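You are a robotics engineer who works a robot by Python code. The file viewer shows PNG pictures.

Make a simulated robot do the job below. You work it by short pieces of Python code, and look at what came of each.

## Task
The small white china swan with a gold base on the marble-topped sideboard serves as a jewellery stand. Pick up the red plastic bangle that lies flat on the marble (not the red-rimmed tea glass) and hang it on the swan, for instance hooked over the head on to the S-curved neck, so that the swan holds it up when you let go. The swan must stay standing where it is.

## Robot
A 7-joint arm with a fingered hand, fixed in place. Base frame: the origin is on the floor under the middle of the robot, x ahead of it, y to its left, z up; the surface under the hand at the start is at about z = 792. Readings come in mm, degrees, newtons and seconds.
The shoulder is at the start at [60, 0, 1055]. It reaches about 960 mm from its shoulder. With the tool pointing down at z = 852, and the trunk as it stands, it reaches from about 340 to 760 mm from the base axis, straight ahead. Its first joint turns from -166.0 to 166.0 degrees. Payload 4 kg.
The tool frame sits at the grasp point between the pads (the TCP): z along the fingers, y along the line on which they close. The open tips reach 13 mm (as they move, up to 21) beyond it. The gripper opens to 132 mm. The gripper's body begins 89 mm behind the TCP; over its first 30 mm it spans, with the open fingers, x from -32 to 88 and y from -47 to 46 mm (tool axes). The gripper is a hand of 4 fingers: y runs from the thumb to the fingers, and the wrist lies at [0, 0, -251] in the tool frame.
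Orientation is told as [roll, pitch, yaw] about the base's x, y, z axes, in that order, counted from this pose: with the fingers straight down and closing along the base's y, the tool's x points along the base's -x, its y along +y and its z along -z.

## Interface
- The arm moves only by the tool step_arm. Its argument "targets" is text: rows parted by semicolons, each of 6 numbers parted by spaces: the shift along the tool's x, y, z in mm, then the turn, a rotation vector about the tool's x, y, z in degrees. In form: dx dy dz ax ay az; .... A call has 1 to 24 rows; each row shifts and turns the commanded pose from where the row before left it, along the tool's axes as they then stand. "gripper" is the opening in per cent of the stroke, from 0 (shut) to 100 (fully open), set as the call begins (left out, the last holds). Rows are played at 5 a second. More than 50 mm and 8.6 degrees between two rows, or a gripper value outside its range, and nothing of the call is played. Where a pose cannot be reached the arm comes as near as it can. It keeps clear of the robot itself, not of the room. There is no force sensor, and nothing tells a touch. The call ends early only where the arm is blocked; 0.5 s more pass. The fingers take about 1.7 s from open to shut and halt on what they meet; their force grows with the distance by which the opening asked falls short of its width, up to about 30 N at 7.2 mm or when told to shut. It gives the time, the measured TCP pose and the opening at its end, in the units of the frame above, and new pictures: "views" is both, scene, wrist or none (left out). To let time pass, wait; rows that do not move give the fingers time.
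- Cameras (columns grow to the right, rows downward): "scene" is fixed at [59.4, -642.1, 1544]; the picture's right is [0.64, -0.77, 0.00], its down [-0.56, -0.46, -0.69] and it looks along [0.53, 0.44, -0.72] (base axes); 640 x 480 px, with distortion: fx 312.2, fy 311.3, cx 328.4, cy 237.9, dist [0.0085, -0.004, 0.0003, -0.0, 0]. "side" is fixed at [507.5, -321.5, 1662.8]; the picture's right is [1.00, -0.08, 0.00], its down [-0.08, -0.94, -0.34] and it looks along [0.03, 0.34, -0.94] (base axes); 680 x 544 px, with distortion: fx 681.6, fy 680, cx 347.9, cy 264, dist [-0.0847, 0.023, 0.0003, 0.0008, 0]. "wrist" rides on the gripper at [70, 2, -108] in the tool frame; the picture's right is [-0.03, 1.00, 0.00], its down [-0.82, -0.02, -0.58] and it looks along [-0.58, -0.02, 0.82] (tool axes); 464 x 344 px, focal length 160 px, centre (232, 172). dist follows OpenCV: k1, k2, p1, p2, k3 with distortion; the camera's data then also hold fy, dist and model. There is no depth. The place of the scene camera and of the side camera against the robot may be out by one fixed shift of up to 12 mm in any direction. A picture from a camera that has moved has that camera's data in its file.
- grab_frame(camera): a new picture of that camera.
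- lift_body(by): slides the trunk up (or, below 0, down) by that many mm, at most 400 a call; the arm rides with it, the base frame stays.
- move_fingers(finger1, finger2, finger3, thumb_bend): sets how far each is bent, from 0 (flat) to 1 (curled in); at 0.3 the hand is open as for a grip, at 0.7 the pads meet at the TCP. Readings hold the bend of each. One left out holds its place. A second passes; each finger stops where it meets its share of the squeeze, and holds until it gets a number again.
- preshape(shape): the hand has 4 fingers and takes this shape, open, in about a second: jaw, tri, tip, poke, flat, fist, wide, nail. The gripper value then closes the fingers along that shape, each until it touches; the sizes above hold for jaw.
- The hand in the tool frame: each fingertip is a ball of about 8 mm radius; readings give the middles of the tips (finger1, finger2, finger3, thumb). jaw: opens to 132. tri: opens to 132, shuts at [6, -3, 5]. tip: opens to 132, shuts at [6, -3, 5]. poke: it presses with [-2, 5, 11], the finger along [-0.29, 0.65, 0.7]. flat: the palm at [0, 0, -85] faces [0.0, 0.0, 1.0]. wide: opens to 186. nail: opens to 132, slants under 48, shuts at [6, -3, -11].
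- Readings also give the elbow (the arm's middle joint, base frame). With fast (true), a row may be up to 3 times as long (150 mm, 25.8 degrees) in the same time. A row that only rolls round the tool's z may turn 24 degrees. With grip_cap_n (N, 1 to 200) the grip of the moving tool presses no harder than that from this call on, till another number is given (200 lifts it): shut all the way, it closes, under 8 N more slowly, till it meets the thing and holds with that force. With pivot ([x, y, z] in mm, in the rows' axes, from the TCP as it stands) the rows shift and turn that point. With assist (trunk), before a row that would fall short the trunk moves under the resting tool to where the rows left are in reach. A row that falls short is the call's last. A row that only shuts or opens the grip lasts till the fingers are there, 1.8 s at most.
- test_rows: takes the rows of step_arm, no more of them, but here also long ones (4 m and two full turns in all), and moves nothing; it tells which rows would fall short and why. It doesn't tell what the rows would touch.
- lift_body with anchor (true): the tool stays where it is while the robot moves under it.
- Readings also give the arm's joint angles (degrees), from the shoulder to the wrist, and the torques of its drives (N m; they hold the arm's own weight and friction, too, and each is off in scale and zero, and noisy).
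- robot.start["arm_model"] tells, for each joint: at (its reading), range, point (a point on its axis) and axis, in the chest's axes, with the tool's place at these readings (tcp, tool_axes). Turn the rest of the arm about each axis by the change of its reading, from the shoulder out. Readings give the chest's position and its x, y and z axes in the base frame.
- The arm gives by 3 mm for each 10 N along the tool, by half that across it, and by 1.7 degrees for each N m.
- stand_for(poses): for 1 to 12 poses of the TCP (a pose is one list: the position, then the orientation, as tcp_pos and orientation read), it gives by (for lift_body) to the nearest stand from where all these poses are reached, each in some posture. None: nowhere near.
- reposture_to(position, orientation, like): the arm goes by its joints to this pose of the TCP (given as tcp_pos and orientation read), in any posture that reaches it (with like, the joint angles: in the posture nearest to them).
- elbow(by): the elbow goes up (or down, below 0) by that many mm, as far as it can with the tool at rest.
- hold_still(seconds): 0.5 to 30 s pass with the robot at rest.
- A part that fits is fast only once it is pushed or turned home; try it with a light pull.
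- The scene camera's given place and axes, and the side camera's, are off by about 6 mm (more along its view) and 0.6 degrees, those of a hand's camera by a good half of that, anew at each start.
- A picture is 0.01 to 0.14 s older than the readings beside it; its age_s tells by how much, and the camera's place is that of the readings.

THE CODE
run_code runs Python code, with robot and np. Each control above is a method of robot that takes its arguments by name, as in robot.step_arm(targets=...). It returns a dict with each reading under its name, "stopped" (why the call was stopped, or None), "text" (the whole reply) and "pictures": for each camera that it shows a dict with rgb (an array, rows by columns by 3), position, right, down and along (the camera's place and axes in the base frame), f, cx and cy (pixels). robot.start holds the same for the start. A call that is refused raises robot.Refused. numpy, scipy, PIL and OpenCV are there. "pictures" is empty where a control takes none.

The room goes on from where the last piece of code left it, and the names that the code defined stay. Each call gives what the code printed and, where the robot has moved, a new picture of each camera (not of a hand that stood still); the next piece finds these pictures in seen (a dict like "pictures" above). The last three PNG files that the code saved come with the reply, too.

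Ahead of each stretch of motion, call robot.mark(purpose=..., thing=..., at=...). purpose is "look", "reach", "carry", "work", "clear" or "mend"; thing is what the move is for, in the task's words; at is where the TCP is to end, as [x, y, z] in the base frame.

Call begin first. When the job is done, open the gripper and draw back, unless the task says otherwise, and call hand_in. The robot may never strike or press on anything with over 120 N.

Request:
begin()

```text
The code runs in /workdir/runs/start0.
t: 0.0
tcp_pos: [509.2, 57.1, 1074.5]
orientation: [0.1, 0.0, 0.0]
grip_width: 132.0
shape: jaw
bend: [0.3, 0.3, 0.3, 0.3]
fingertips: [[17.7, 74.3, 5.8], [-17.8, 73.6, 4.9], [-17.8, -74.1, 5.3], [17.5, -74.8, 4.6]]
joint angles: [0.4, 14.9, 9.4, 96.1, -2.6, 69.2, -80.4]
joint torques: [-1.17, -13.94, 0.68, -7.21, -0.2, 0.06, 0.0]
elbow: [192.2, 5.6, 1403.4]
trunk travel left (down, up): [-500.0, 90.0]
chest position: [1.0, 0.9, 1061.0]
chest axes: [[1.0, -0.0002, -0.0002], [0.0002, 1.0, 0.0], [0.0002, 0.0, 1.0]]
at 0 s; pictures: scene, wrist, side
```

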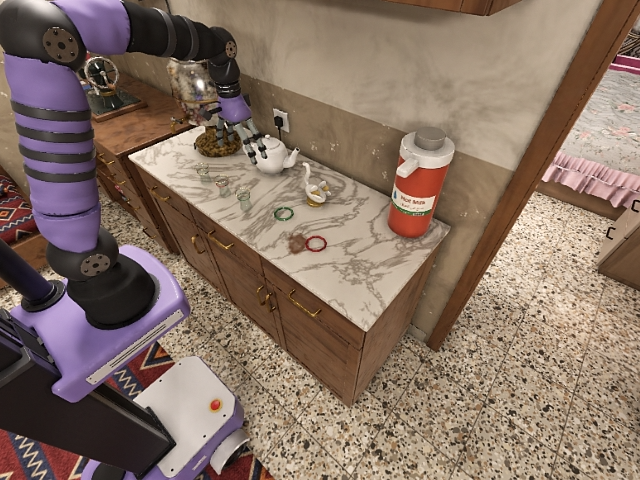

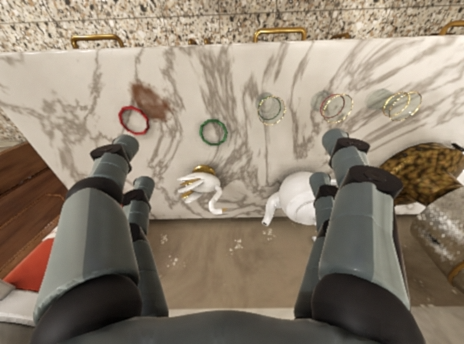

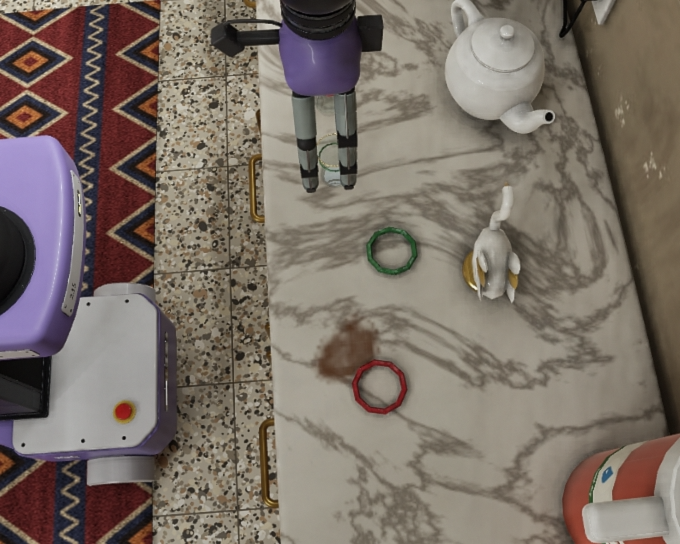

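```python
import numpy as np, cv2, json
from PIL import Image
print(robot.start.keys())
for k,v in robot.start.items():
    if k not in('pictures','text'): print(k, v)
P=robot.start['pictures']
for k,p in P.items():
    print(k,{a:(b if a!='rgb' else b.shape) for a,b in p.items()})
def crop(p,box,s,name):
    im=Image.fromarray(p['rgb']).crop(box)
    im=im.resize((im.width*s,im.height*s),Image.BICUBIC); im.save(name)
crop(P['scene'],(260,140,360,270),8,'a.png')
crop(P['side'],(330,165,550,425),4,'b.png')
crop(P['wrist'],(100,90,260,230),6,'c.png')
```

```text
dict_keys(['stopped', 'text', 't', 'tcp_pos', 'orientation', 'grip_width', 'shape', 'bend', 'fingertips', 'joint angles', 'joint torques', 'elbow', 'trunk travel left (down, up)', 'chest position', 'chest axes', 'pictures', 'arm_model'])
stopped None
t 0.0
tcp_pos [509.2, 57.1, 1074.5]
orientation [0.1, 0.0, 0.0]
grip_width 132.0
shape jaw
bend [0.3, 0.3, 0.3, 0.3]
fingertips [[17.7, 74.3, 5.8], [-17.8, 73.6, 4.9], [-17.8, -74.1, 5.3], [17.5, -74.8, 4.6]]
joint angles [0.4, 14.9, 9.4, 96.1, -2.6, 69.2, -80.4]
joint torques [-1.17, -13.94, 0.68, -7.21, -0.2, 0.06, 0.0]
elbow [192.2, 5.6, 1403.4]
trunk travel left (down, up) [-500.0, 90.0]
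chest position [1.0, 0.9, 1061.0]
chest axes [[1.0, -0.0002, -0.0002], [0.0002, 1.0, 0.0], [0.0002, 0.0, 1.0]]
arm_model {'at': [0.43, 14.89, 9.38, 96.13, -2.57, 69.19, -80.42], 'range': [[-164.0, 164.0], [-84.0, 118.0], [-147.0, 147.0], [2.0, 147.0], [-164.0, 164.0], [-115.0, 115.0], [-172.0, 172.0]], 'point': [[59.9, 0.0, -171.0], [59.8, -0.1, -5.4], [88.3, -0.3, 101.8], [190.6, 5.1, 342.3], [301.5, 22.0, 339.8], [508.6, 56.8, 260.0], [508.6, 56.9, 190.0]], 'axis': [[0.0002, 0.0, -1.0], [0.0075, 1.0, 0.0001], [0.2569, -0.002, 0.9664], [-0.15, 0.9878, 0.0419], [0.9218, 0.1551, -0.3553], [-0.1659, 0.9861, 0.0], [0.0001, 0.0, -1.0]], 'slides': [False, False, False, False, False, False, False], 'tcp': [508.6, 56.9, 8.6], 'tool_axes': [[-1.0, 0.0005, -0.0001], [0.0005, 1.0, 0.0], [0.0001, 0.0, -1.0]]}
scene {'position': array([  59.4, -642.1, 1544. ]), 'right': array([ 0.6396, -0.7687,  0.    ]), 'down': array([-0.5554, -0.4621, -0.6914]), 'along': array([ 0.5315,  0.4422, -0.7225]), 'f': 312.2, 'cx': 328.4, 'cy': 237.9, 'fy': 311.3, 'dist': array([ 0.0085, -0.004 ,  0.0003, -0.    ,  0.    ]), 'model': 'radial', 'age_s': 0.141, 'rgb': (480, 640, 3)}
wrist {'position': array([ 437.7,   59.9, 1181.7]), 'right': array([ 2.670e-02,  9.997e-01, -9.000e-04]), 'down': array([ 0.8161, -0.0214,  0.5775]), 'along': array([ 0.5772, -0.0162, -0.8164]), 'f': 159.5, 'cx': 232.0, 'cy': 172.0, 'age_s': 0.127, 'rgb': (344, 464, 3)}
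side {'position': array([ 507.5, -321.5, 1662.8]), 'right': array([ 0.9968, -0.0801,  0.    ]), 'down': array([-0.0753, -0.9369, -0.3413]), 'along': array([ 0.0273,  0.3402, -0.94  ]), 'f': 681.6, 'cx': 347.9, 'cy': 264.0, 'fy': 680.0, 'dist': array([-0.0847,  0.023 ,  0.0003,  0.0008,  0.    ]), 'model': 'radial', 'age_s': 0.118, 'rgb': (544, 680, 3)}
at 0 s; pictures: a.png, b.png, c.png
```

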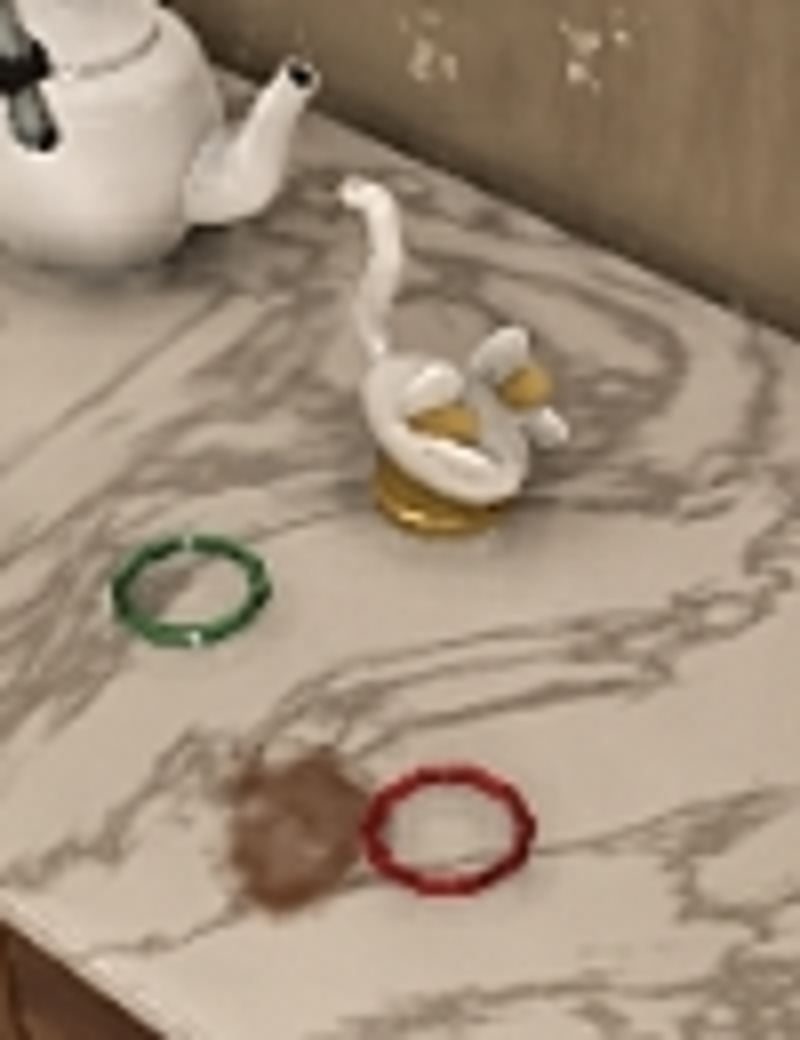

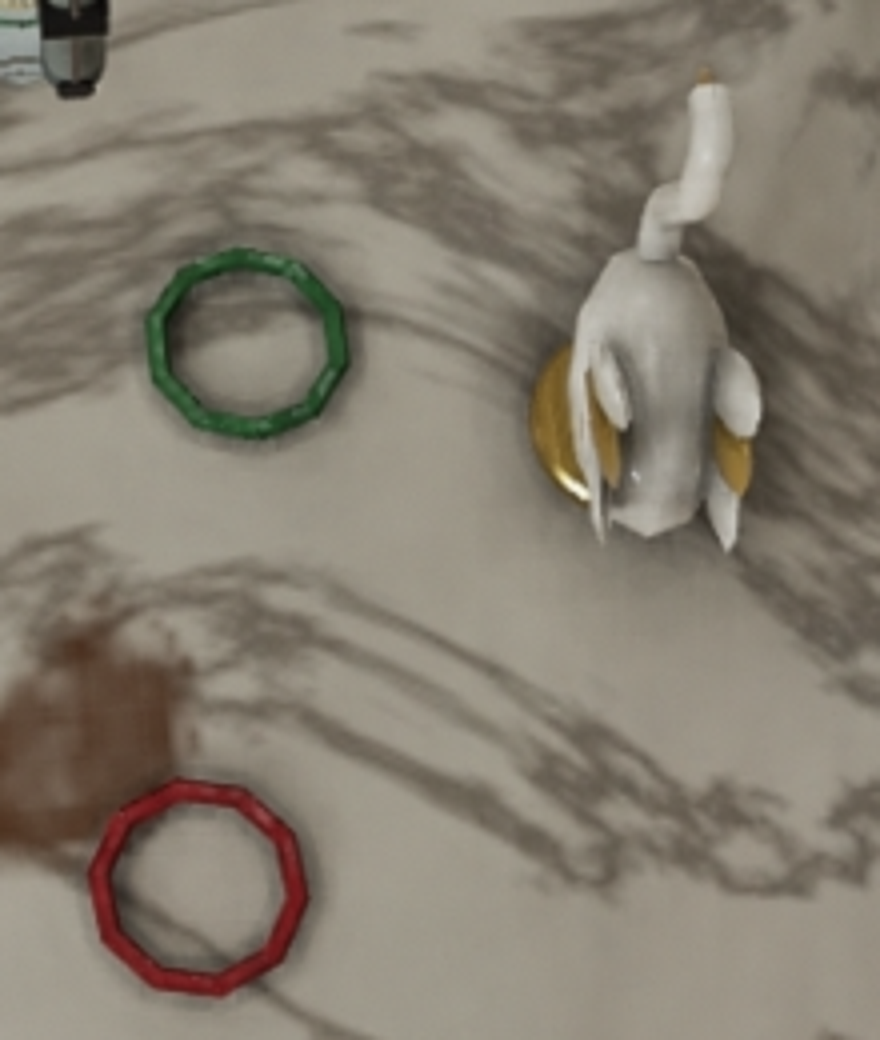

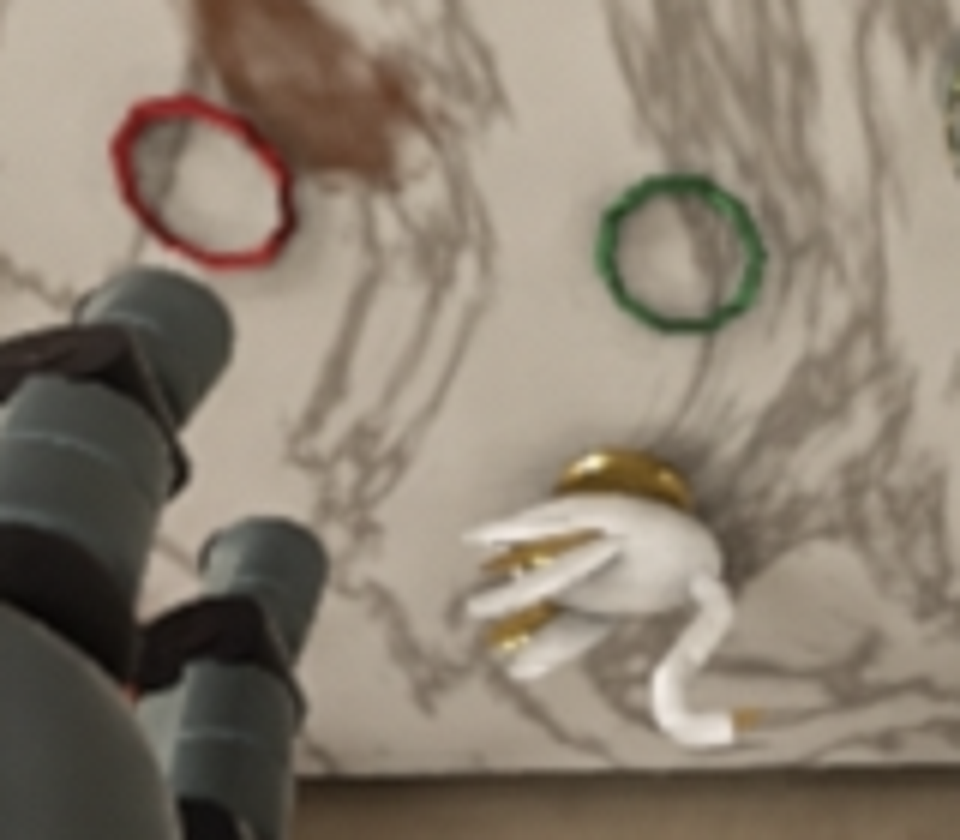

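```python
def K(p): return np.array([[p['f'],0,p['cx']],[0,p.get('fy',p['f']),p['cy']],[0,0,1.]])
def D(p): return np.array(p.get('dist',np.zeros(5)),float)
def Rc(p): return np.array([p['right'],p['down'],p['along']],float)
def ray(p,uv):
    n=cv2.undistortPoints(np.array([[uv]],float),K(p),D(p))[0,0]
    d=Rc(p).T@np.array([n[0],n[1],1]); return np.array(p['position'],float),d/np.linalg.norm(d)
def onz(p,uv,z):
    o,d=ray(p,uv); return o+d*(z-o[2])/d[2]
def proj(p,X):
    X=np.atleast_2d(np.array(X,float)); c=(X-p['position'])@Rc(p).T
    return cv2.projectPoints(c,np.zeros(3),np.zeros(3),K(p),D(p))[0][:,0]
def tri(obs):
    A=np.zeros((3,3));b=np.zeros(3);rs=[]
    for p,uv in obs:
        o,d=ray(p,uv);M=np.eye(3)-np.outer(d,d);A+=M;b+=M@o;rs.append((o,M))
    X=np.linalg.solve(A,b)
    return X.round(1),[round(float(np.linalg.norm(M@(X-o))),1) for o,M in rs]
sc=lambda x,y:(260+x/8-.5,140+y/8-.5)
sd=lambda x,y:(330+x/4-.5,165+y/4-.5)
wr=lambda x,y:(100+x/6-.5,90+y/6-.5)
S,Sd,W=P['scene'],P['side'],P['wrist']
pts={'red':(sc(449,829),sd(199,886),wr(204,181)),'green':(sc(191,591),sd(247,343),wr(681,254)),
 'beak':(sc(336,190),sd(705,68),wr(765,716)),
 'head':(sc(355,190),sd(709,92),wr(728,725)),
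 'neckbase':(sc(377,355),sd(657,255),wr(702,585)),
 'wingtipN':(sc(455,372),sd(622,425),wr(470,610)),
 'wingtipF':(sc(520,332),sd(748,432),wr(517,675)),
 }
for k,(a,b,c) in pts.items():
    print(k,tri([(S,a),(Sd,b),(W,c)]),tri([(S,a),(Sd,b)]),tri([(Sd,b),(W,c)]))
for k in('red','green'):
    print(k,[onz(p,u,796).round(1) for p,u in zip((S,Sd,W),pts[k])])
for u in [(89,886),(309,886),(199,777),(199,996),(109,886),(288,886)]:
    print(u,onz(Sd,sd(*u),796).round(1))
```

```text
red (array([ 554.3, -176.2,  805.9]), [3.3, 4.5, 6.9]) (array([ 557.4, -176.7,  808.4]), [1.8, 1.8]) (array([ 554.3, -178. ,  798.3]), [4.9, 4.9])
green (array([589.4,   7.2, 803.8]), [4.4, 4.0, 6.6]) (array([590.7,   3.5, 810.3]), [1.8, 1.8]) (array([591.1,   8.2, 789.1]), [3.2, 3.2])
beak (array([728.1,  38.7, 927. ]), [4.8, 2.9, 3.8]) (array([723.7,  31.2, 937.6]), [1.0, 1.0]) (array([729.9,  39.4, 920.2]), [0.6, 0.6])
head (array([725.7,  25.4, 934. ]), [4.6, 1.3, 4.0]) (array([722.5,  19.8, 943.2]), [0.0, 0.0]) (array([726.5,  26.1, 928.6]), [0.6, 0.6])
neckbase (array([720.7,   9. , 856.2]), [4.8, 4.7, 3.8]) (array([717.7,   3.4, 865.5]), [3.4, 3.4]) (array([725.2,   8.9, 845.3]), [0.1, 0.1])
wingtipN (array([685.9, -70.3, 908.7]), [1.9, 3.4, 3.9]) (array([688.9, -68. , 907.2]), [1.7, 1.7]) (array([687.5, -71.2, 905.6]), [3.3, 3.3])
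wingtipF (array([730.1, -67.3, 899. ]), [4.6, 4.4, 3.3]) (array([724.7, -74. , 910.5]), [2.0, 2.0]) (array([732.6, -68.3, 891.4]), [1.6, 1.6])
red [array([ 564.8, -167.4,  796. ]), array([ 559.2, -176.1,  796. ]), array([ 550.1, -180.5,  796. ])]
green [array([600.2,  17.9, 796. ]), array([593.2,   7.4, 796. ]), array([585.5,   7.8, 796. ])]
(89, 886) [ 524.3 -173.3  796. ]
(309, 886) [ 594.1 -179.   796. ]
(199, 777) [ 562.5 -140.9  796. ]
(199, 996) [ 555.9 -210.8  796. ]
(109, 886) [ 530.6 -173.8  796. ]
(288, 886) [ 587.4 -178.4  796. ]
at 0 s; pictures: none, as the robot has not moved
```

```python
from scipy.spatial.transform import Rotation as Ro
R0=np.diag([-1.,1,-1])
def Rt(ori): return Ro.from_euler('xyz',ori,degrees=True).as_matrix()@R0
def tips(r): return np.array(r['tcp_pos'])+np.array(r['fingertips'])@Rt(r['orientation']).T
from PIL import ImageDraw
def show(p,box,s,name,pts3=(),col='cyan',pts2=()):
    im=Image.fromarray(p['rgb']).crop(box); im=im.resize((im.width*s,im.height*s),Image.BICUBIC)
    d=ImageDraw.Draw(im)
    uv=list(proj(p,pts3)) if len(pts3) else []
    for u,v in uv+list(pts2):
        x=(u+.5-box[0])*s;y=(v+.5-box[1])*s; d.ellipse([x-2,y-2,x+2,y+2],fill=col)
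    im.save(name); return im
T=tips(robot.start); print(T)
for p in (S,Sd,W): print(proj(p,T))
show(Sd,(280,80,380,205),8,'a.png',T)
show(S,(195,90,295,185),10,'b.png',T)
show(W,(60,100,420,260),3,'c.png',T)
print('spout',tri([(S,sc(300,75)),(Sd,(549,117)),(W,(265,223))]))
print('knob',tri([(S,(267,137)),(Sd,(507,31))]))
print('back edge',[onz(Sd,u,792).round() for u in [(592,110),(630,270),(665,420)]])
print('front edge',[onz(Sd,u,792).round() for u in [(260,110),(268,300),(279,520)]])
```

```text
[[ 491.5         131.41000974 1068.82968673]
 [ 527.          130.70844001 1069.72846363]
 [ 527.          -16.9906369  1069.07067924]
 [ 491.7         -17.69185756 1069.76945644]]
[[219.66919595 146.3088719 ]
 [229.55499897 141.38717341]
 [263.09823337 158.88804927]
 [253.47294631 164.20116822]]
[[298.38847501  55.33346267]
 [332.01693035  53.03627372]
 [342.81776527 177.74844649]
 [306.60969496 180.69432108]]
[[327.440271   142.19330686]
 [314.41233965 179.53449052]
 [150.03303582 182.44645221]
 [134.05510914 147.63808279]]
spout (array([805.5, 136.7, 910.6]), [6.1, 4.6, 4.5])
knob (array([758. , 241.7, 949.6]), [1.5, 1.5])
back edge [array([919., 211., 792.]), array([918., -46., 792.]), array([ 920., -251.,  792.])]
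front edge [array([422., 248., 792.]), array([422., -49., 792.]), array([ 423., -329.,  792.])]
at 0 s; pictures: a.png, b.png, c.png
```

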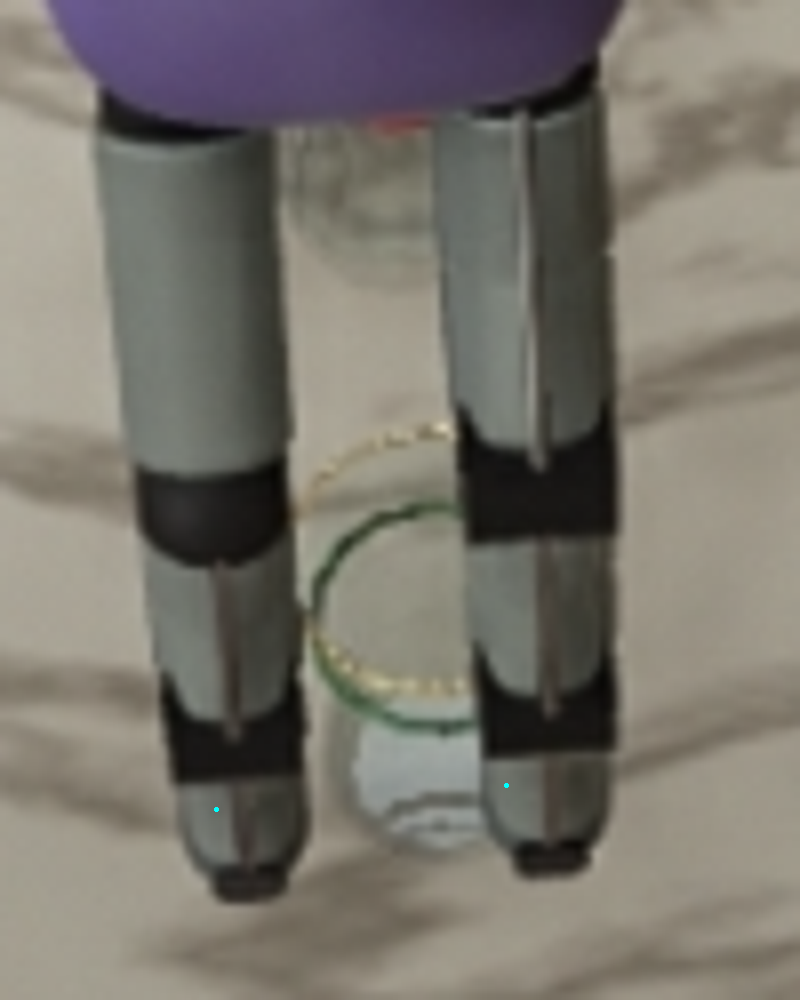

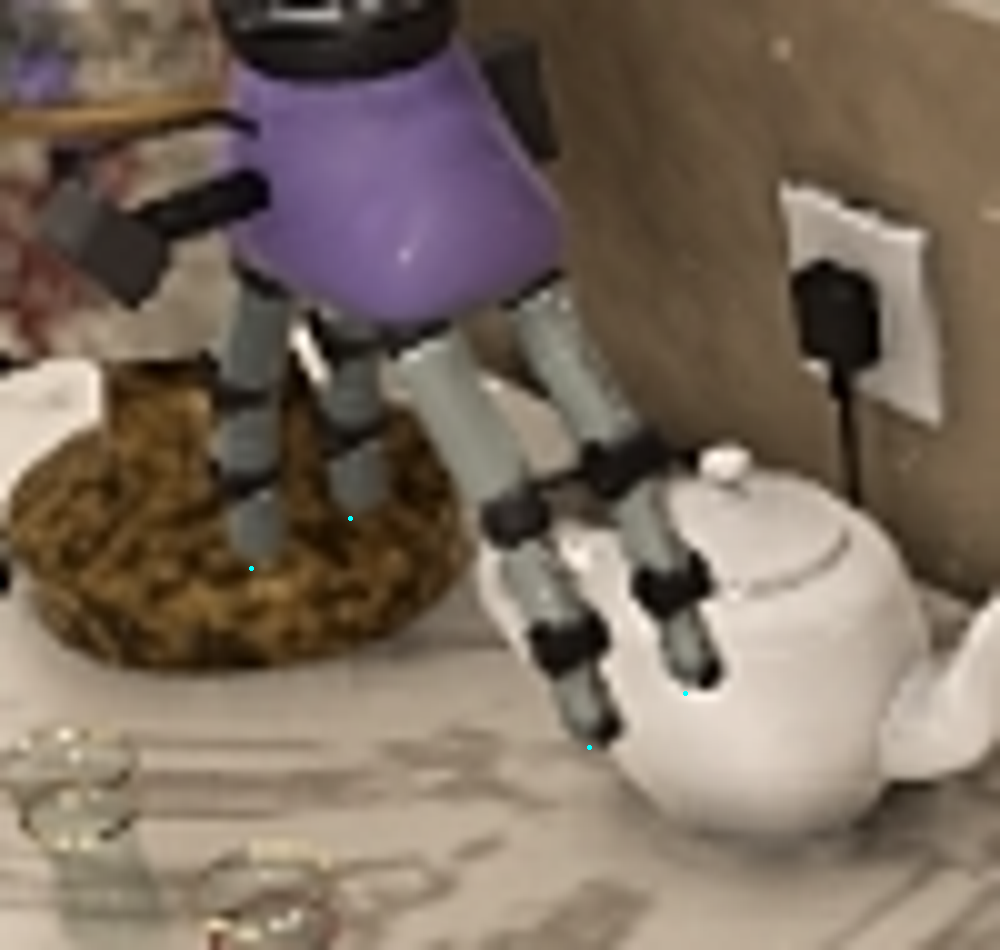

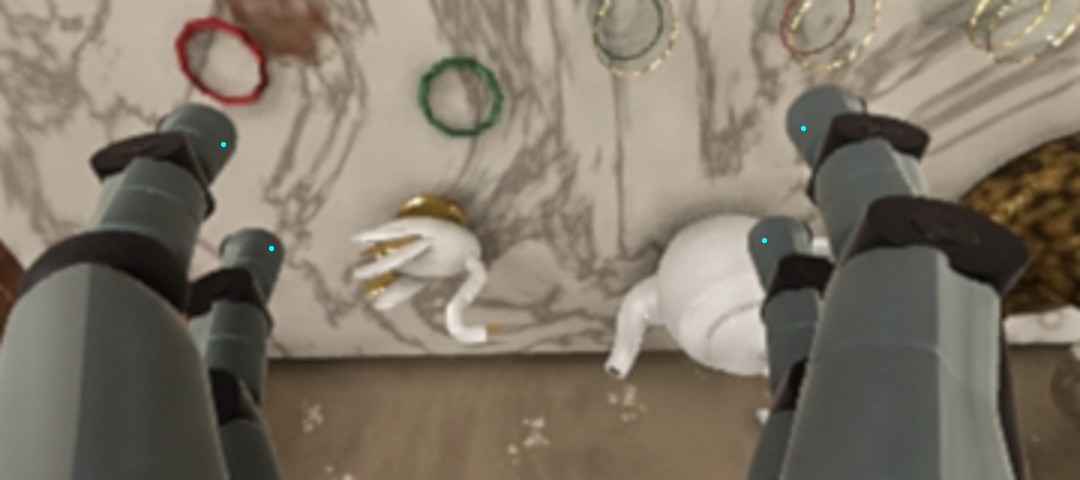

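```python
from scipy.spatial.transform import Slerp
def rows_for(p0,R0_,poses):
    out=[];p=np.array(p0,float);R=R0_
    for q,Q in poses:
        d=R.T@(np.array(q)-p); a=Ro.from_matrix(R.T@Q).as_rotvec(degrees=True)
        out.append(' '.join('%.2f'%v for v in list(d)+list(a))); p=np.array(q,float);R=Q
    return '; '.join(out)
def ease(n):
    t=np.arange(1,n+1)/n; return 0.5*(t*t*(3-2*t))+0.5*t
def line(p0,Ra,p1,Rb,n):
    sl=Slerp([0,1],Ro.from_matrix([Ra,Rb]))
    return [(np.array(p0)+(np.array(p1)-np.array(p0))*s,sl(min(s,1)).as_matrix()) for s in ease(n)]
st=robot.start
Rg=Rt([0,0,-93])
print(robot.test_rows(targets=rows_for(st['tcp_pos'],Rt(st['orientation']),[([554,-177,860],Rg),([554,-177,813],Rg),([600,-120,960],Rg),([724,15,985],Rg),([724,10,890],Rg),([724,10,1000],Rg)]))['text'])
show(S,(300,0,640,160),3,'a.png')
for u in [(490,15),(383,0),(524,0)]:
    o,d=ray(S,u); print(u,[(o+d*(x-o[0])/d[0]).round() for x in (600,700,920)])
```

```text
every row is in reach
fingertips at the last pose, as now bent (base frame): [[798.0, 24.0, 994.0], [797.0, -12.0, 994.0], [649.0, -5.0, 994.0], [651.0, 31.0, 994.0]]
(490, 15) [array([ 600., -481., 1446.]), array([ 700., -451., 1427.]), array([ 920., -385., 1387.])]
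(383, 0) [array([ 600., -307., 1445.]), array([ 700., -245., 1426.]), array([ 920., -109., 1386.])]
(524, 0) [array([ 600., -517., 1466.]), array([ 700., -493., 1451.]), array([ 920., -442., 1419.])]
at 0 s; pictures: scene, wrist, side, a.png
```

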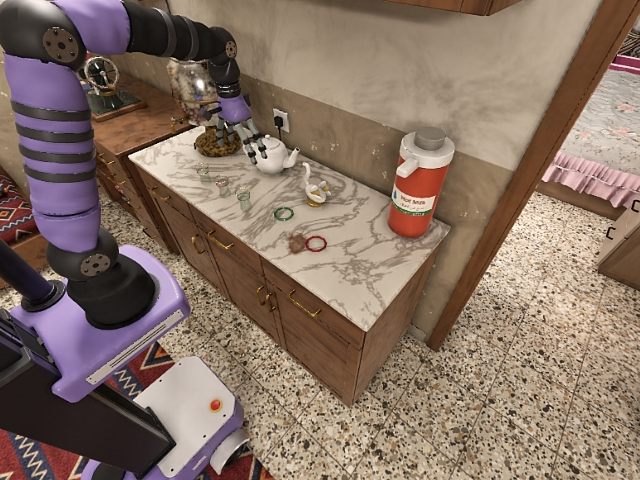

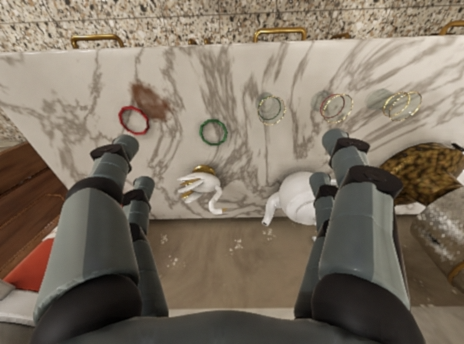

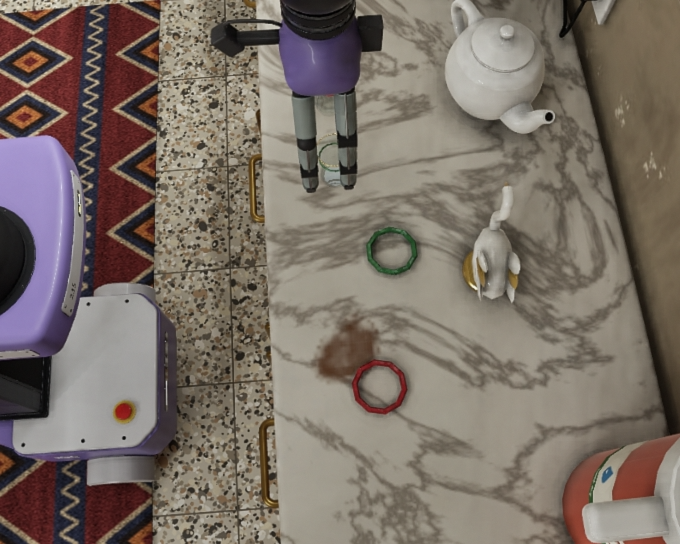

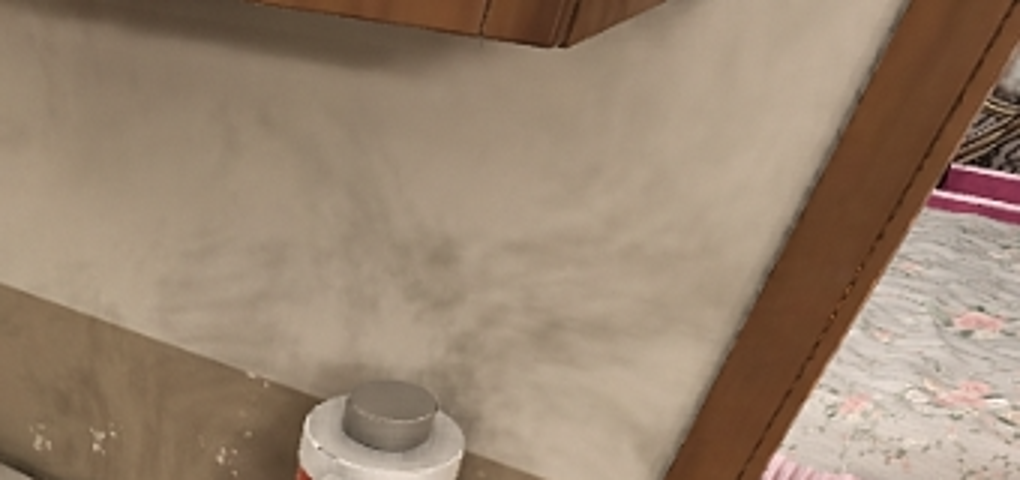

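```python
robot.mark(purpose='reach',thing='red plastic bangle',at=[554,-177,813])
path=line(st['tcp_pos'],Rt(st['orientation']),[554,-177,850],Rg,15)
r1=robot.step_arm(targets=rows_for(st['tcp_pos'],Rt(st['orientation']),path),gripper=64,views='both')
print(r1['text'])
```

```text
t: 4.3
tcp_pos: [553.2, -177.4, 847.8]
orientation: [0.1, -0.1, -92.9]
grip_width: 82.9
shape: jaw
bend: [0.44, 0.44, 0.44, 0.45]
fingertips: [[18.2, 49.8, 5.4], [-18.1, 50.9, 5.8], [-18.2, -49.1, 4.6], [18.4, -49.3, 4.3]]
joint angles: [11.3, 41.5, -12.0, 95.9, 11.3, 43.8, -25.6]
joint torques: [-1.2, -19.77, -1.17, -5.88, -0.16, 0.01, -0.04]
elbow: [327.0, -60.6, 1309.6]
joints allow a turn about the tool's z of: [230.0, -200.0]
trunk travel left (down, up): [-500.0, 90.0]
chest position: [1.1, 0.8, 1061.0]
chest axes: [[1.0, -0.0002, -0.0003], [0.0002, 1.0, 0.0], [0.0003, 0.0, 1.0]]
at 4 s; pictures: scene, wrist, side
```

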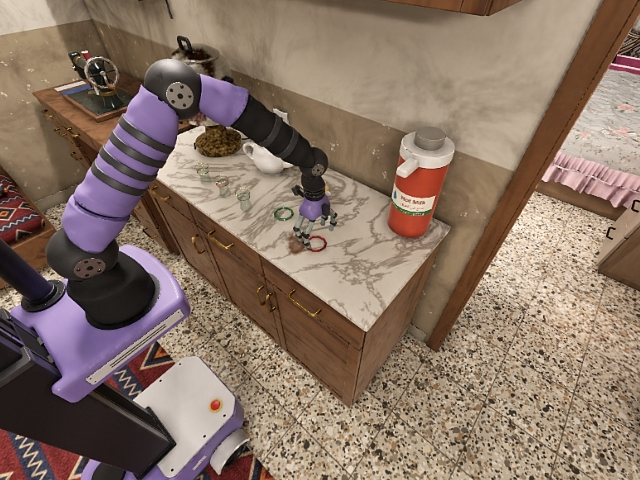

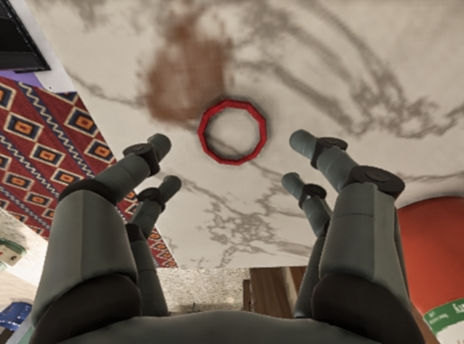

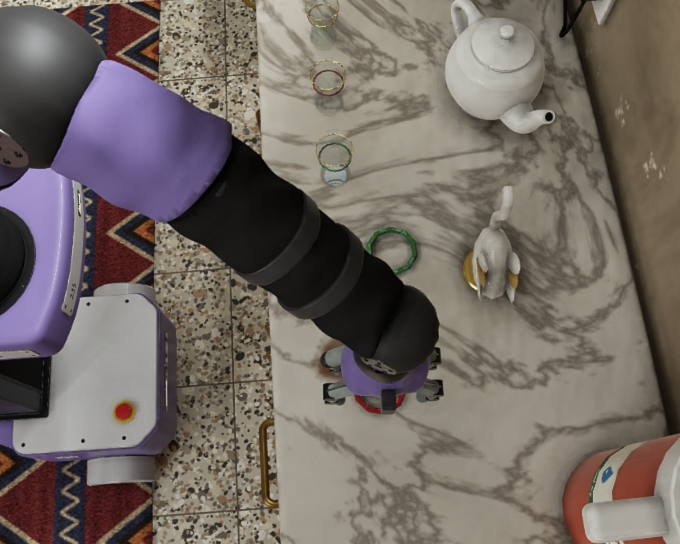

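```python
W1=r1['pictures']['wrist']; print({a:b for a,b in W1.items() if a!='rgb'})
from scipy.optimize import least_squares
from scipy import ndimage as ndi
def redness(p):
    a=p['rgb'].astype(float); return (a[...,0]-0.5*(a[...,1]+a[...,2]))/(a.sum(2)/3+20)
def fitring(p,z,c0,thr=0.55):
    rd=redness(p); out=[];wid=[]
    rr=np.arange(20,44,0.25)
    for th in np.radians(np.arange(0,360,5)):
        X=np.c_[c0[0]+rr*np.cos(th),c0[1]+rr*np.sin(th),np.full(len(rr),z)]
        uv=proj(p,X); v=ndi.map_coordinates(rd,[uv[:,1],uv[:,0]],order=1)
        if v.max()<thr: continue
        m=v>max(0.5*(v.max()+0.15),0.45)
        r=rr[m].mean(); out.append([c0[0]+r*np.cos(th),c0[1]+r*np.sin(th)]); wid.append(m.sum()*.25)
    out=np.array(out)
    f=least_squares(lambda q:np.hypot(*(out-q[:2]).T)-q[2],[c0[0],c0[1],31],loss='soft_l1',f_scale=.5)
    return f.x.round(2),len(out),np.median(wid),f.fun.std().round(2)
for z in (790,795.5,800):
    print(z,fitring(W1,z,onz(W1,(233,131),z)),fitring(Sd,z,onz(Sd,pts['red'][1],z)),fitring(W,z,onz(W,pts['red'][2],z)))
show(W1,(120,80,350,220),5,'a.png',tips(r1))
def ortho(p,z=792,x0=430,x1=900,y0=-330,y1=200,s=1.):
    xs=np.arange(x0,x1,s);ys=np.arange(y1,y0,-s);X,Y=np.meshgrid(xs,ys)
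    uv=proj(p,np.c_[X.ravel(),Y.ravel(),np.full(X.size,z)]).reshape(*X.shape,2).astype(np.float32)
    return cv2.remap(p['rgb'],uv[...,0],uv[...,1],cv2.INTER_CUBIC)
Image.fromarray(np.hstack([ortho(p) for p in (Sd,S,W,W1)])).save('b.png')
```

```text
{'position': array([ 557.6, -107.9,  956.5]), 'right': array([ 0.9971, -0.0758, -0.0012]), 'down': array([-0.0611, -0.8123,  0.58  ]), 'along': array([-0.045 , -0.5783, -0.8146]), 'f': 159.5, 'cx': 232.0, 'cy': 172.0, 'age_s': 0.121}
790 (array([ 552.34, -177.  ,   33.77]), 72, np.float64(6.75), np.float64(0.48)) (array([ 559.37, -175.28,   31.09]), 72, np.float64(6.75), np.float64(0.43)) (array([ 554.67, -183.71,   31.93]), 72, np.float64(6.5), np.float64(0.56))
795.5 (array([ 552.52, -174.71,   32.64]), 72, np.float64(6.625), np.float64(0.46)) (array([ 559.05, -176.21,   30.9 ]), 72, np.float64(6.5), np.float64(0.41)) (array([ 553.02, -180.26,   31.48]), 72, np.float64(6.5), np.float64(0.55))
800 (array([ 552.66, -172.86,   31.74]), 72, np.float64(6.5), np.float64(0.44)) (array([ 558.81, -176.96,   30.73]), 72, np.float64(6.5), np.float64(0.43)) (array([ 551.66, -177.47,   31.11]), 72, np.float64(6.25), np.float64(0.55))
at 4 s; pictures: a.png, b.png
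```

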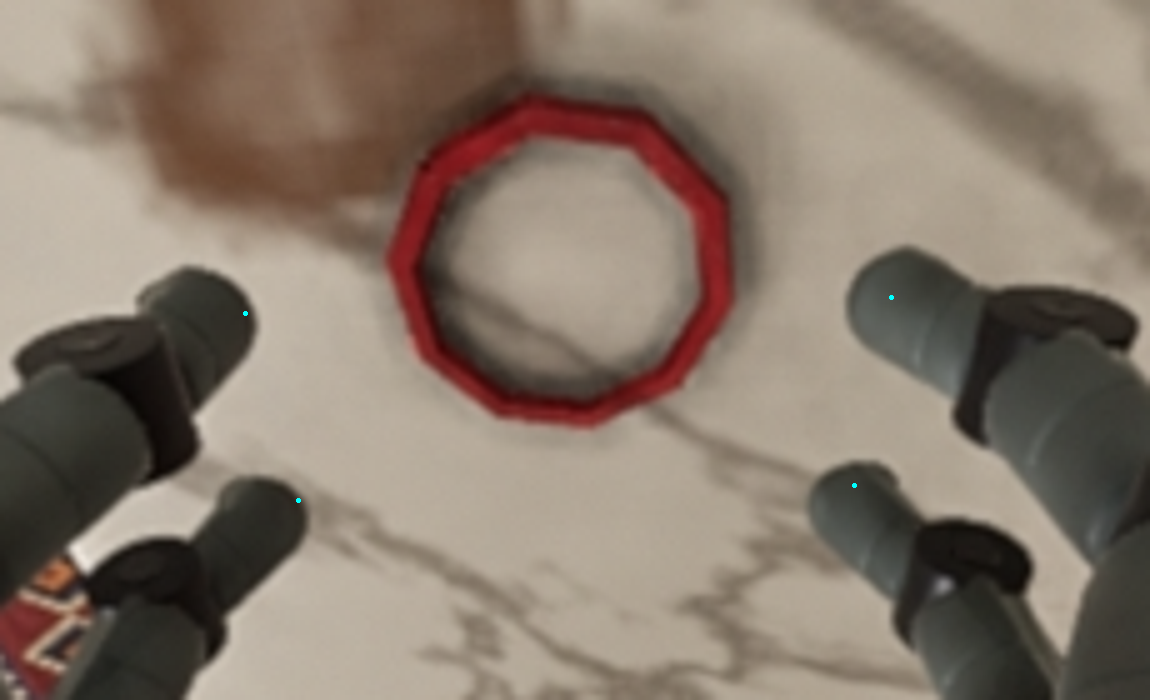

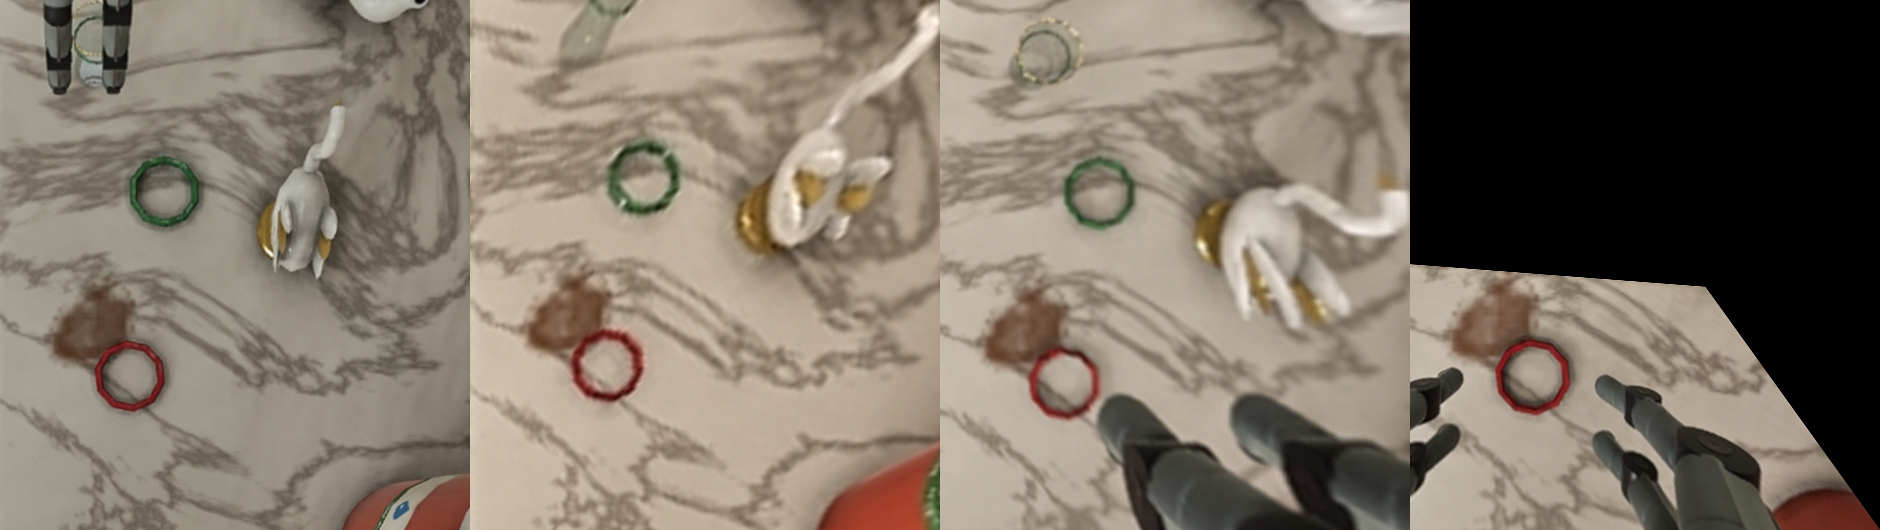

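```python
def gray(a): return cv2.cvtColor(a,cv2.COLOR_RGB2GRAY).astype(np.float32)
x0,y1=430,200
def matches(pa,pb,pa_raw=None,pb_raw=None,z=792,h=22,sr=16,step=25,thr=0.85,excl=None):
    A=gray(ortho(pa,z));B=gray(ortho(pb,z))
    A=cv2.GaussianBlur(A,(0,0),1.5)-cv2.GaussianBlur(A,(0,0),12);B=cv2.GaussianBlur(B,(0,0),1.2)-cv2.GaussianBlur(B,(0,0),12)
    out=[]
    for j in range(h+sr,A.shape[0]-h-sr,step):
        for i in range(h+sr,A.shape[1]-h-sr,step):
            t=A[j-h:j+h+1,i-h:i+h+1]
            gx,gy=np.gradient(t); ev=np.linalg.eigvalsh([[np.mean(gx*gx),np.mean(gx*gy)],[np.mean(gx*gy),np.mean(gy*gy)]])
            if ev[0]<0.8: continue
            m=cv2.matchTemplate(B[j-h-sr:j+h+sr+1,i-h-sr:i+h+sr+1],t,cv2.TM_CCOEFF_NORMED)
            _,mx,_,(a,b)=cv2.minMaxLoc(m)
            if mx<thr or min(a,b)==0 or max(a,b)==2*sr: continue
            da=.5*(m[b,a-1]-m[b,a+1])/(m[b,a-1]-2*mx+m[b,a+1]); db=.5*(m[b-1,a]-m[b+1,a])/(m[b-1,a]-2*mx+m[b+1,a])
            Xa=[x0+i,y1-j,z];Xb=[x0+i+a+da-sr,y1-(j+b+db-sr),z]
            if np.hypot(Xa[0]-555,Xa[1]+177)<55 or np.hypot(Xa[0]-591,Xa[1]-8)<55: continue
            out.append((proj(pa,Xa)[0],proj(pb,Xb)[0]))
    return out
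views={'S':(S,'scene'),'Sd':(Sd,'side'),'W':(W,'wrist'),'W1':(W1,'wrist')}
M={k:matches(Sd,views[k][0],thr=0.8) for k in('S','W','W1')}
print({k:len(v) for k,v in M.items()})
def corr(p,q):
    p=dict(p);R=Rc(p); p['position']=np.array(p['position'])+R.T@q[:3]
    u,_,vt=np.linalg.svd(R);R=u@vt
    R=Ro.from_rotvec(q[3:6],degrees=True).as_matrix()@R; p['right'],p['down'],p['along']=R; return p
z5=lambda x,y:(120+x/5-.5,80+y/5-.5)
z3=lambda x,y:(60+x/3-.5,100+y/3-.5)
T1=tips(r1)
tipobs=[('W1',T1[0],z5(900,300)),('W1',T1[1],z5(850,503)),('W1',T1[2],z5(263,520)),('W1',T1[3],z5(203,320)),
 ('W',T[0],z3(820,120)),('W',T[1],z3(775,243)),('W',T[2],z3(255,256)),('W',T[3],z3(202,137)),
 ('Sd',T[2],(280+547/8-.5,80+790/8-.5)),('Sd',T[3],(280+244/8-.5,80+815/8-.5)),
 ('S',T[0],(195+25.5-.5,90+53.5-.5)),('S',T[1],(195+35.8-.5,90+48.7-.5)),('S',T[2],(195+69.2-.5,90+66-.5)),('S',T[3],(195+58.8-.5,90+71.8-.5))]
idx={'scene':0,'side':6,'wrist':12}
free=[[('S',a),('Sd',b),('W',c)] for k,(a,b,c) in pts.items() if k in('beak','head')]
def cams(x): return {k:corr(p,x[idx[c]:idx[c]+6]) for k,(p,c) in views.items()}
def res(x,verbose=False):
    C=cams(x);zt=792+x[18];r=[]
    for k,ms in M.items():
        e=np.array([(onz(C['Sd'],a,zt)-onz(C[k],b,zt))[:2] for a,b in ms]); r+=list(e.ravel()/1.5)
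        if verbose: print(k,np.median(np.abs(e),axis=0))
    for k,X,uv in tipobs:
        e=proj(C[k],X)[0]-uv; r+=list(e/0.8)
        if verbose: print(k,e.round(1))
    for ob in free:
        X,_=tri([(C[k],u) for k,u in ob])
        A=np.zeros((3,3));b=np.zeros(3)
        for k,u in ob:
            o,d=ray(C[k],u);Mm=np.eye(3)-np.outer(d,d);A+=Mm;b+=Mm@o
        X=np.linalg.solve(A,b)
        for k,u in ob: r+=list((proj(C[k],X)[0]-u)/1.2)
    sig=np.array([7,7,10,.6,.6,.6]*2+[3,3,6,.4,.4,.4]+[2.])
    return np.r_[r,x/sig]
f=least_squares(res,np.zeros(19),loss='soft_l1',diff_step=None,x_scale=1.0)
xc=f.x;print(xc.round(2));res(xc,True)
C=cams(xc)
for k,(a,b,c) in pts.items(): print(k,tri([(C['S'],a),(C['Sd'],b),(C['W'],c)]))
zr=792+xc[18]+3.3
for k in('W1','Sd','W','S'): print(k,fitring(C[k],zr,[554,-176]))
```

```text
{'S': 118, 'W': 96, 'W1': 26}
[ 1.59  4.74  2.18  0.22  0.19  0.29 -2.03  2.57 -1.88 -0.27  0.19 -0.21
  1.77 -1.76  8.    0.12  0.12 -0.03  0.95]
S [0.24788697 0.15344948]
W [0.27047508 0.18918389]
W1 [0.26863035 0.3096021 ]
W1 [ 0.9 -0.8]
W1 [ 2.5 -1.5]
W1 [ 2.4 -1.8]
W1 [ 2.  -1.2]
W [-0.7  2.6]
W [-0.2  1.2]
W [-0.9 -0. ]
W [-1.5  3. ]
Sd [-1.1  0.3]
Sd [0.8 0.3]
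S [ 0.4 -0.3]
S [-0.  -0.3]
S [ 0.1 -0. ]
S [ 0.8 -0.6]
red (array([ 553.1, -174.8,  797.1]), [0.9, 0.8, 1.7])
green (array([588.1,   9.6, 795.3]), [0.7, 0.5, 1.1])
beak (array([726. ,  40.7, 920.6]), [0.5, 0.8, 0.5])
head (array([723.7,  27.5, 927.5]), [0.9, 0.8, 0.5])
neckbase (array([718.9,  11. , 849.4]), [2.3, 2.5, 0.7])
wingtipN (array([684.4, -68.2, 901.5]), [2.9, 2.8, 1.9])
wingtipF (array([728.5, -65.2, 891.9]), [1.4, 3.5, 2.5])
W1 (array([ 553.94, -174.96,   31.01]), 72, np.float64(6.25), np.float64(0.44))
Sd (array([ 553.74, -174.76,   30.93]), 72, np.float64(6.5), np.float64(0.43))
W (array([ 554.29, -174.57,   30.86]), 72, np.float64(6.25), np.float64(0.56))
S (array([ 553.9 , -174.59,   30.86]), 72, np.float64(8.5), np.float64(0.51))
at 4 s; pictures: none, as the robot has not moved
```

```python
def go(r,poses,**k):
    return robot.step_arm(targets=rows_for(r['tcp_pos'],Rt(r['orientation']),poses),**k)
Rn=Rt(r1['orientation'])
r2=go(r1,[([554,-175.5,832],Rn),([554.2,-174.8,817],Rn),([554.2,-174.8,809],Rn),([554.2,-174.8,805.6],Rn)],views='both')
print(r2['text'])
cw=lambda p:corr(p,xc[12:18]); cs=lambda p:corr(p,xc[0:6]); cd=lambda p:corr(p,xc[6:12])
W2=cw(r2['pictures']['wrist'])
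print(fitring(W2,zr,[554,-175]))
show(W2,(120,90,350,230),5,'a.png',tips(r2))
show(cs(r2['pictures']['scene']),(280,200,350,265),12,'b.png',tips(r2))
```

```text
t: 5.4
tcp_pos: [555.1, -175.8, 807.2]
orientation: [0.1, -0.1, -92.9]
grip_width: 82.9
shape: jaw
bend: [0.44, 0.44, 0.44, 0.45]
fingertips: [[18.2, 49.8, 5.4], [-18.1, 50.9, 5.8], [-18.2, -49.1, 4.6], [18.4, -49.3, 4.3]]
joint angles: [11.8, 45.9, -10.8, 96.2, 12.1, 39.0, -26.0]
joint torques: [-0.85, -20.8, -0.63, -5.18, -0.12, -0.01, -0.02]
elbow: [342.9, -70.2, 1287.8]
joints allow a turn about the tool's z of: [230.0, -200.0]
trunk travel left (down, up): [-500.0, 90.0]
chest position: [1.0, 0.8, 1061.0]
chest axes: [[1.0, -0.0002, -0.0002], [0.0002, 1.0, 0.0], [0.0002, 0.0, 1.0]]
(array([ 552.1 , -174.88,   31.3 ]), 72, np.float64(6.5), np.float64(0.45))
at 5 s; pictures: scene, wrist, side, a.png, b.png
```

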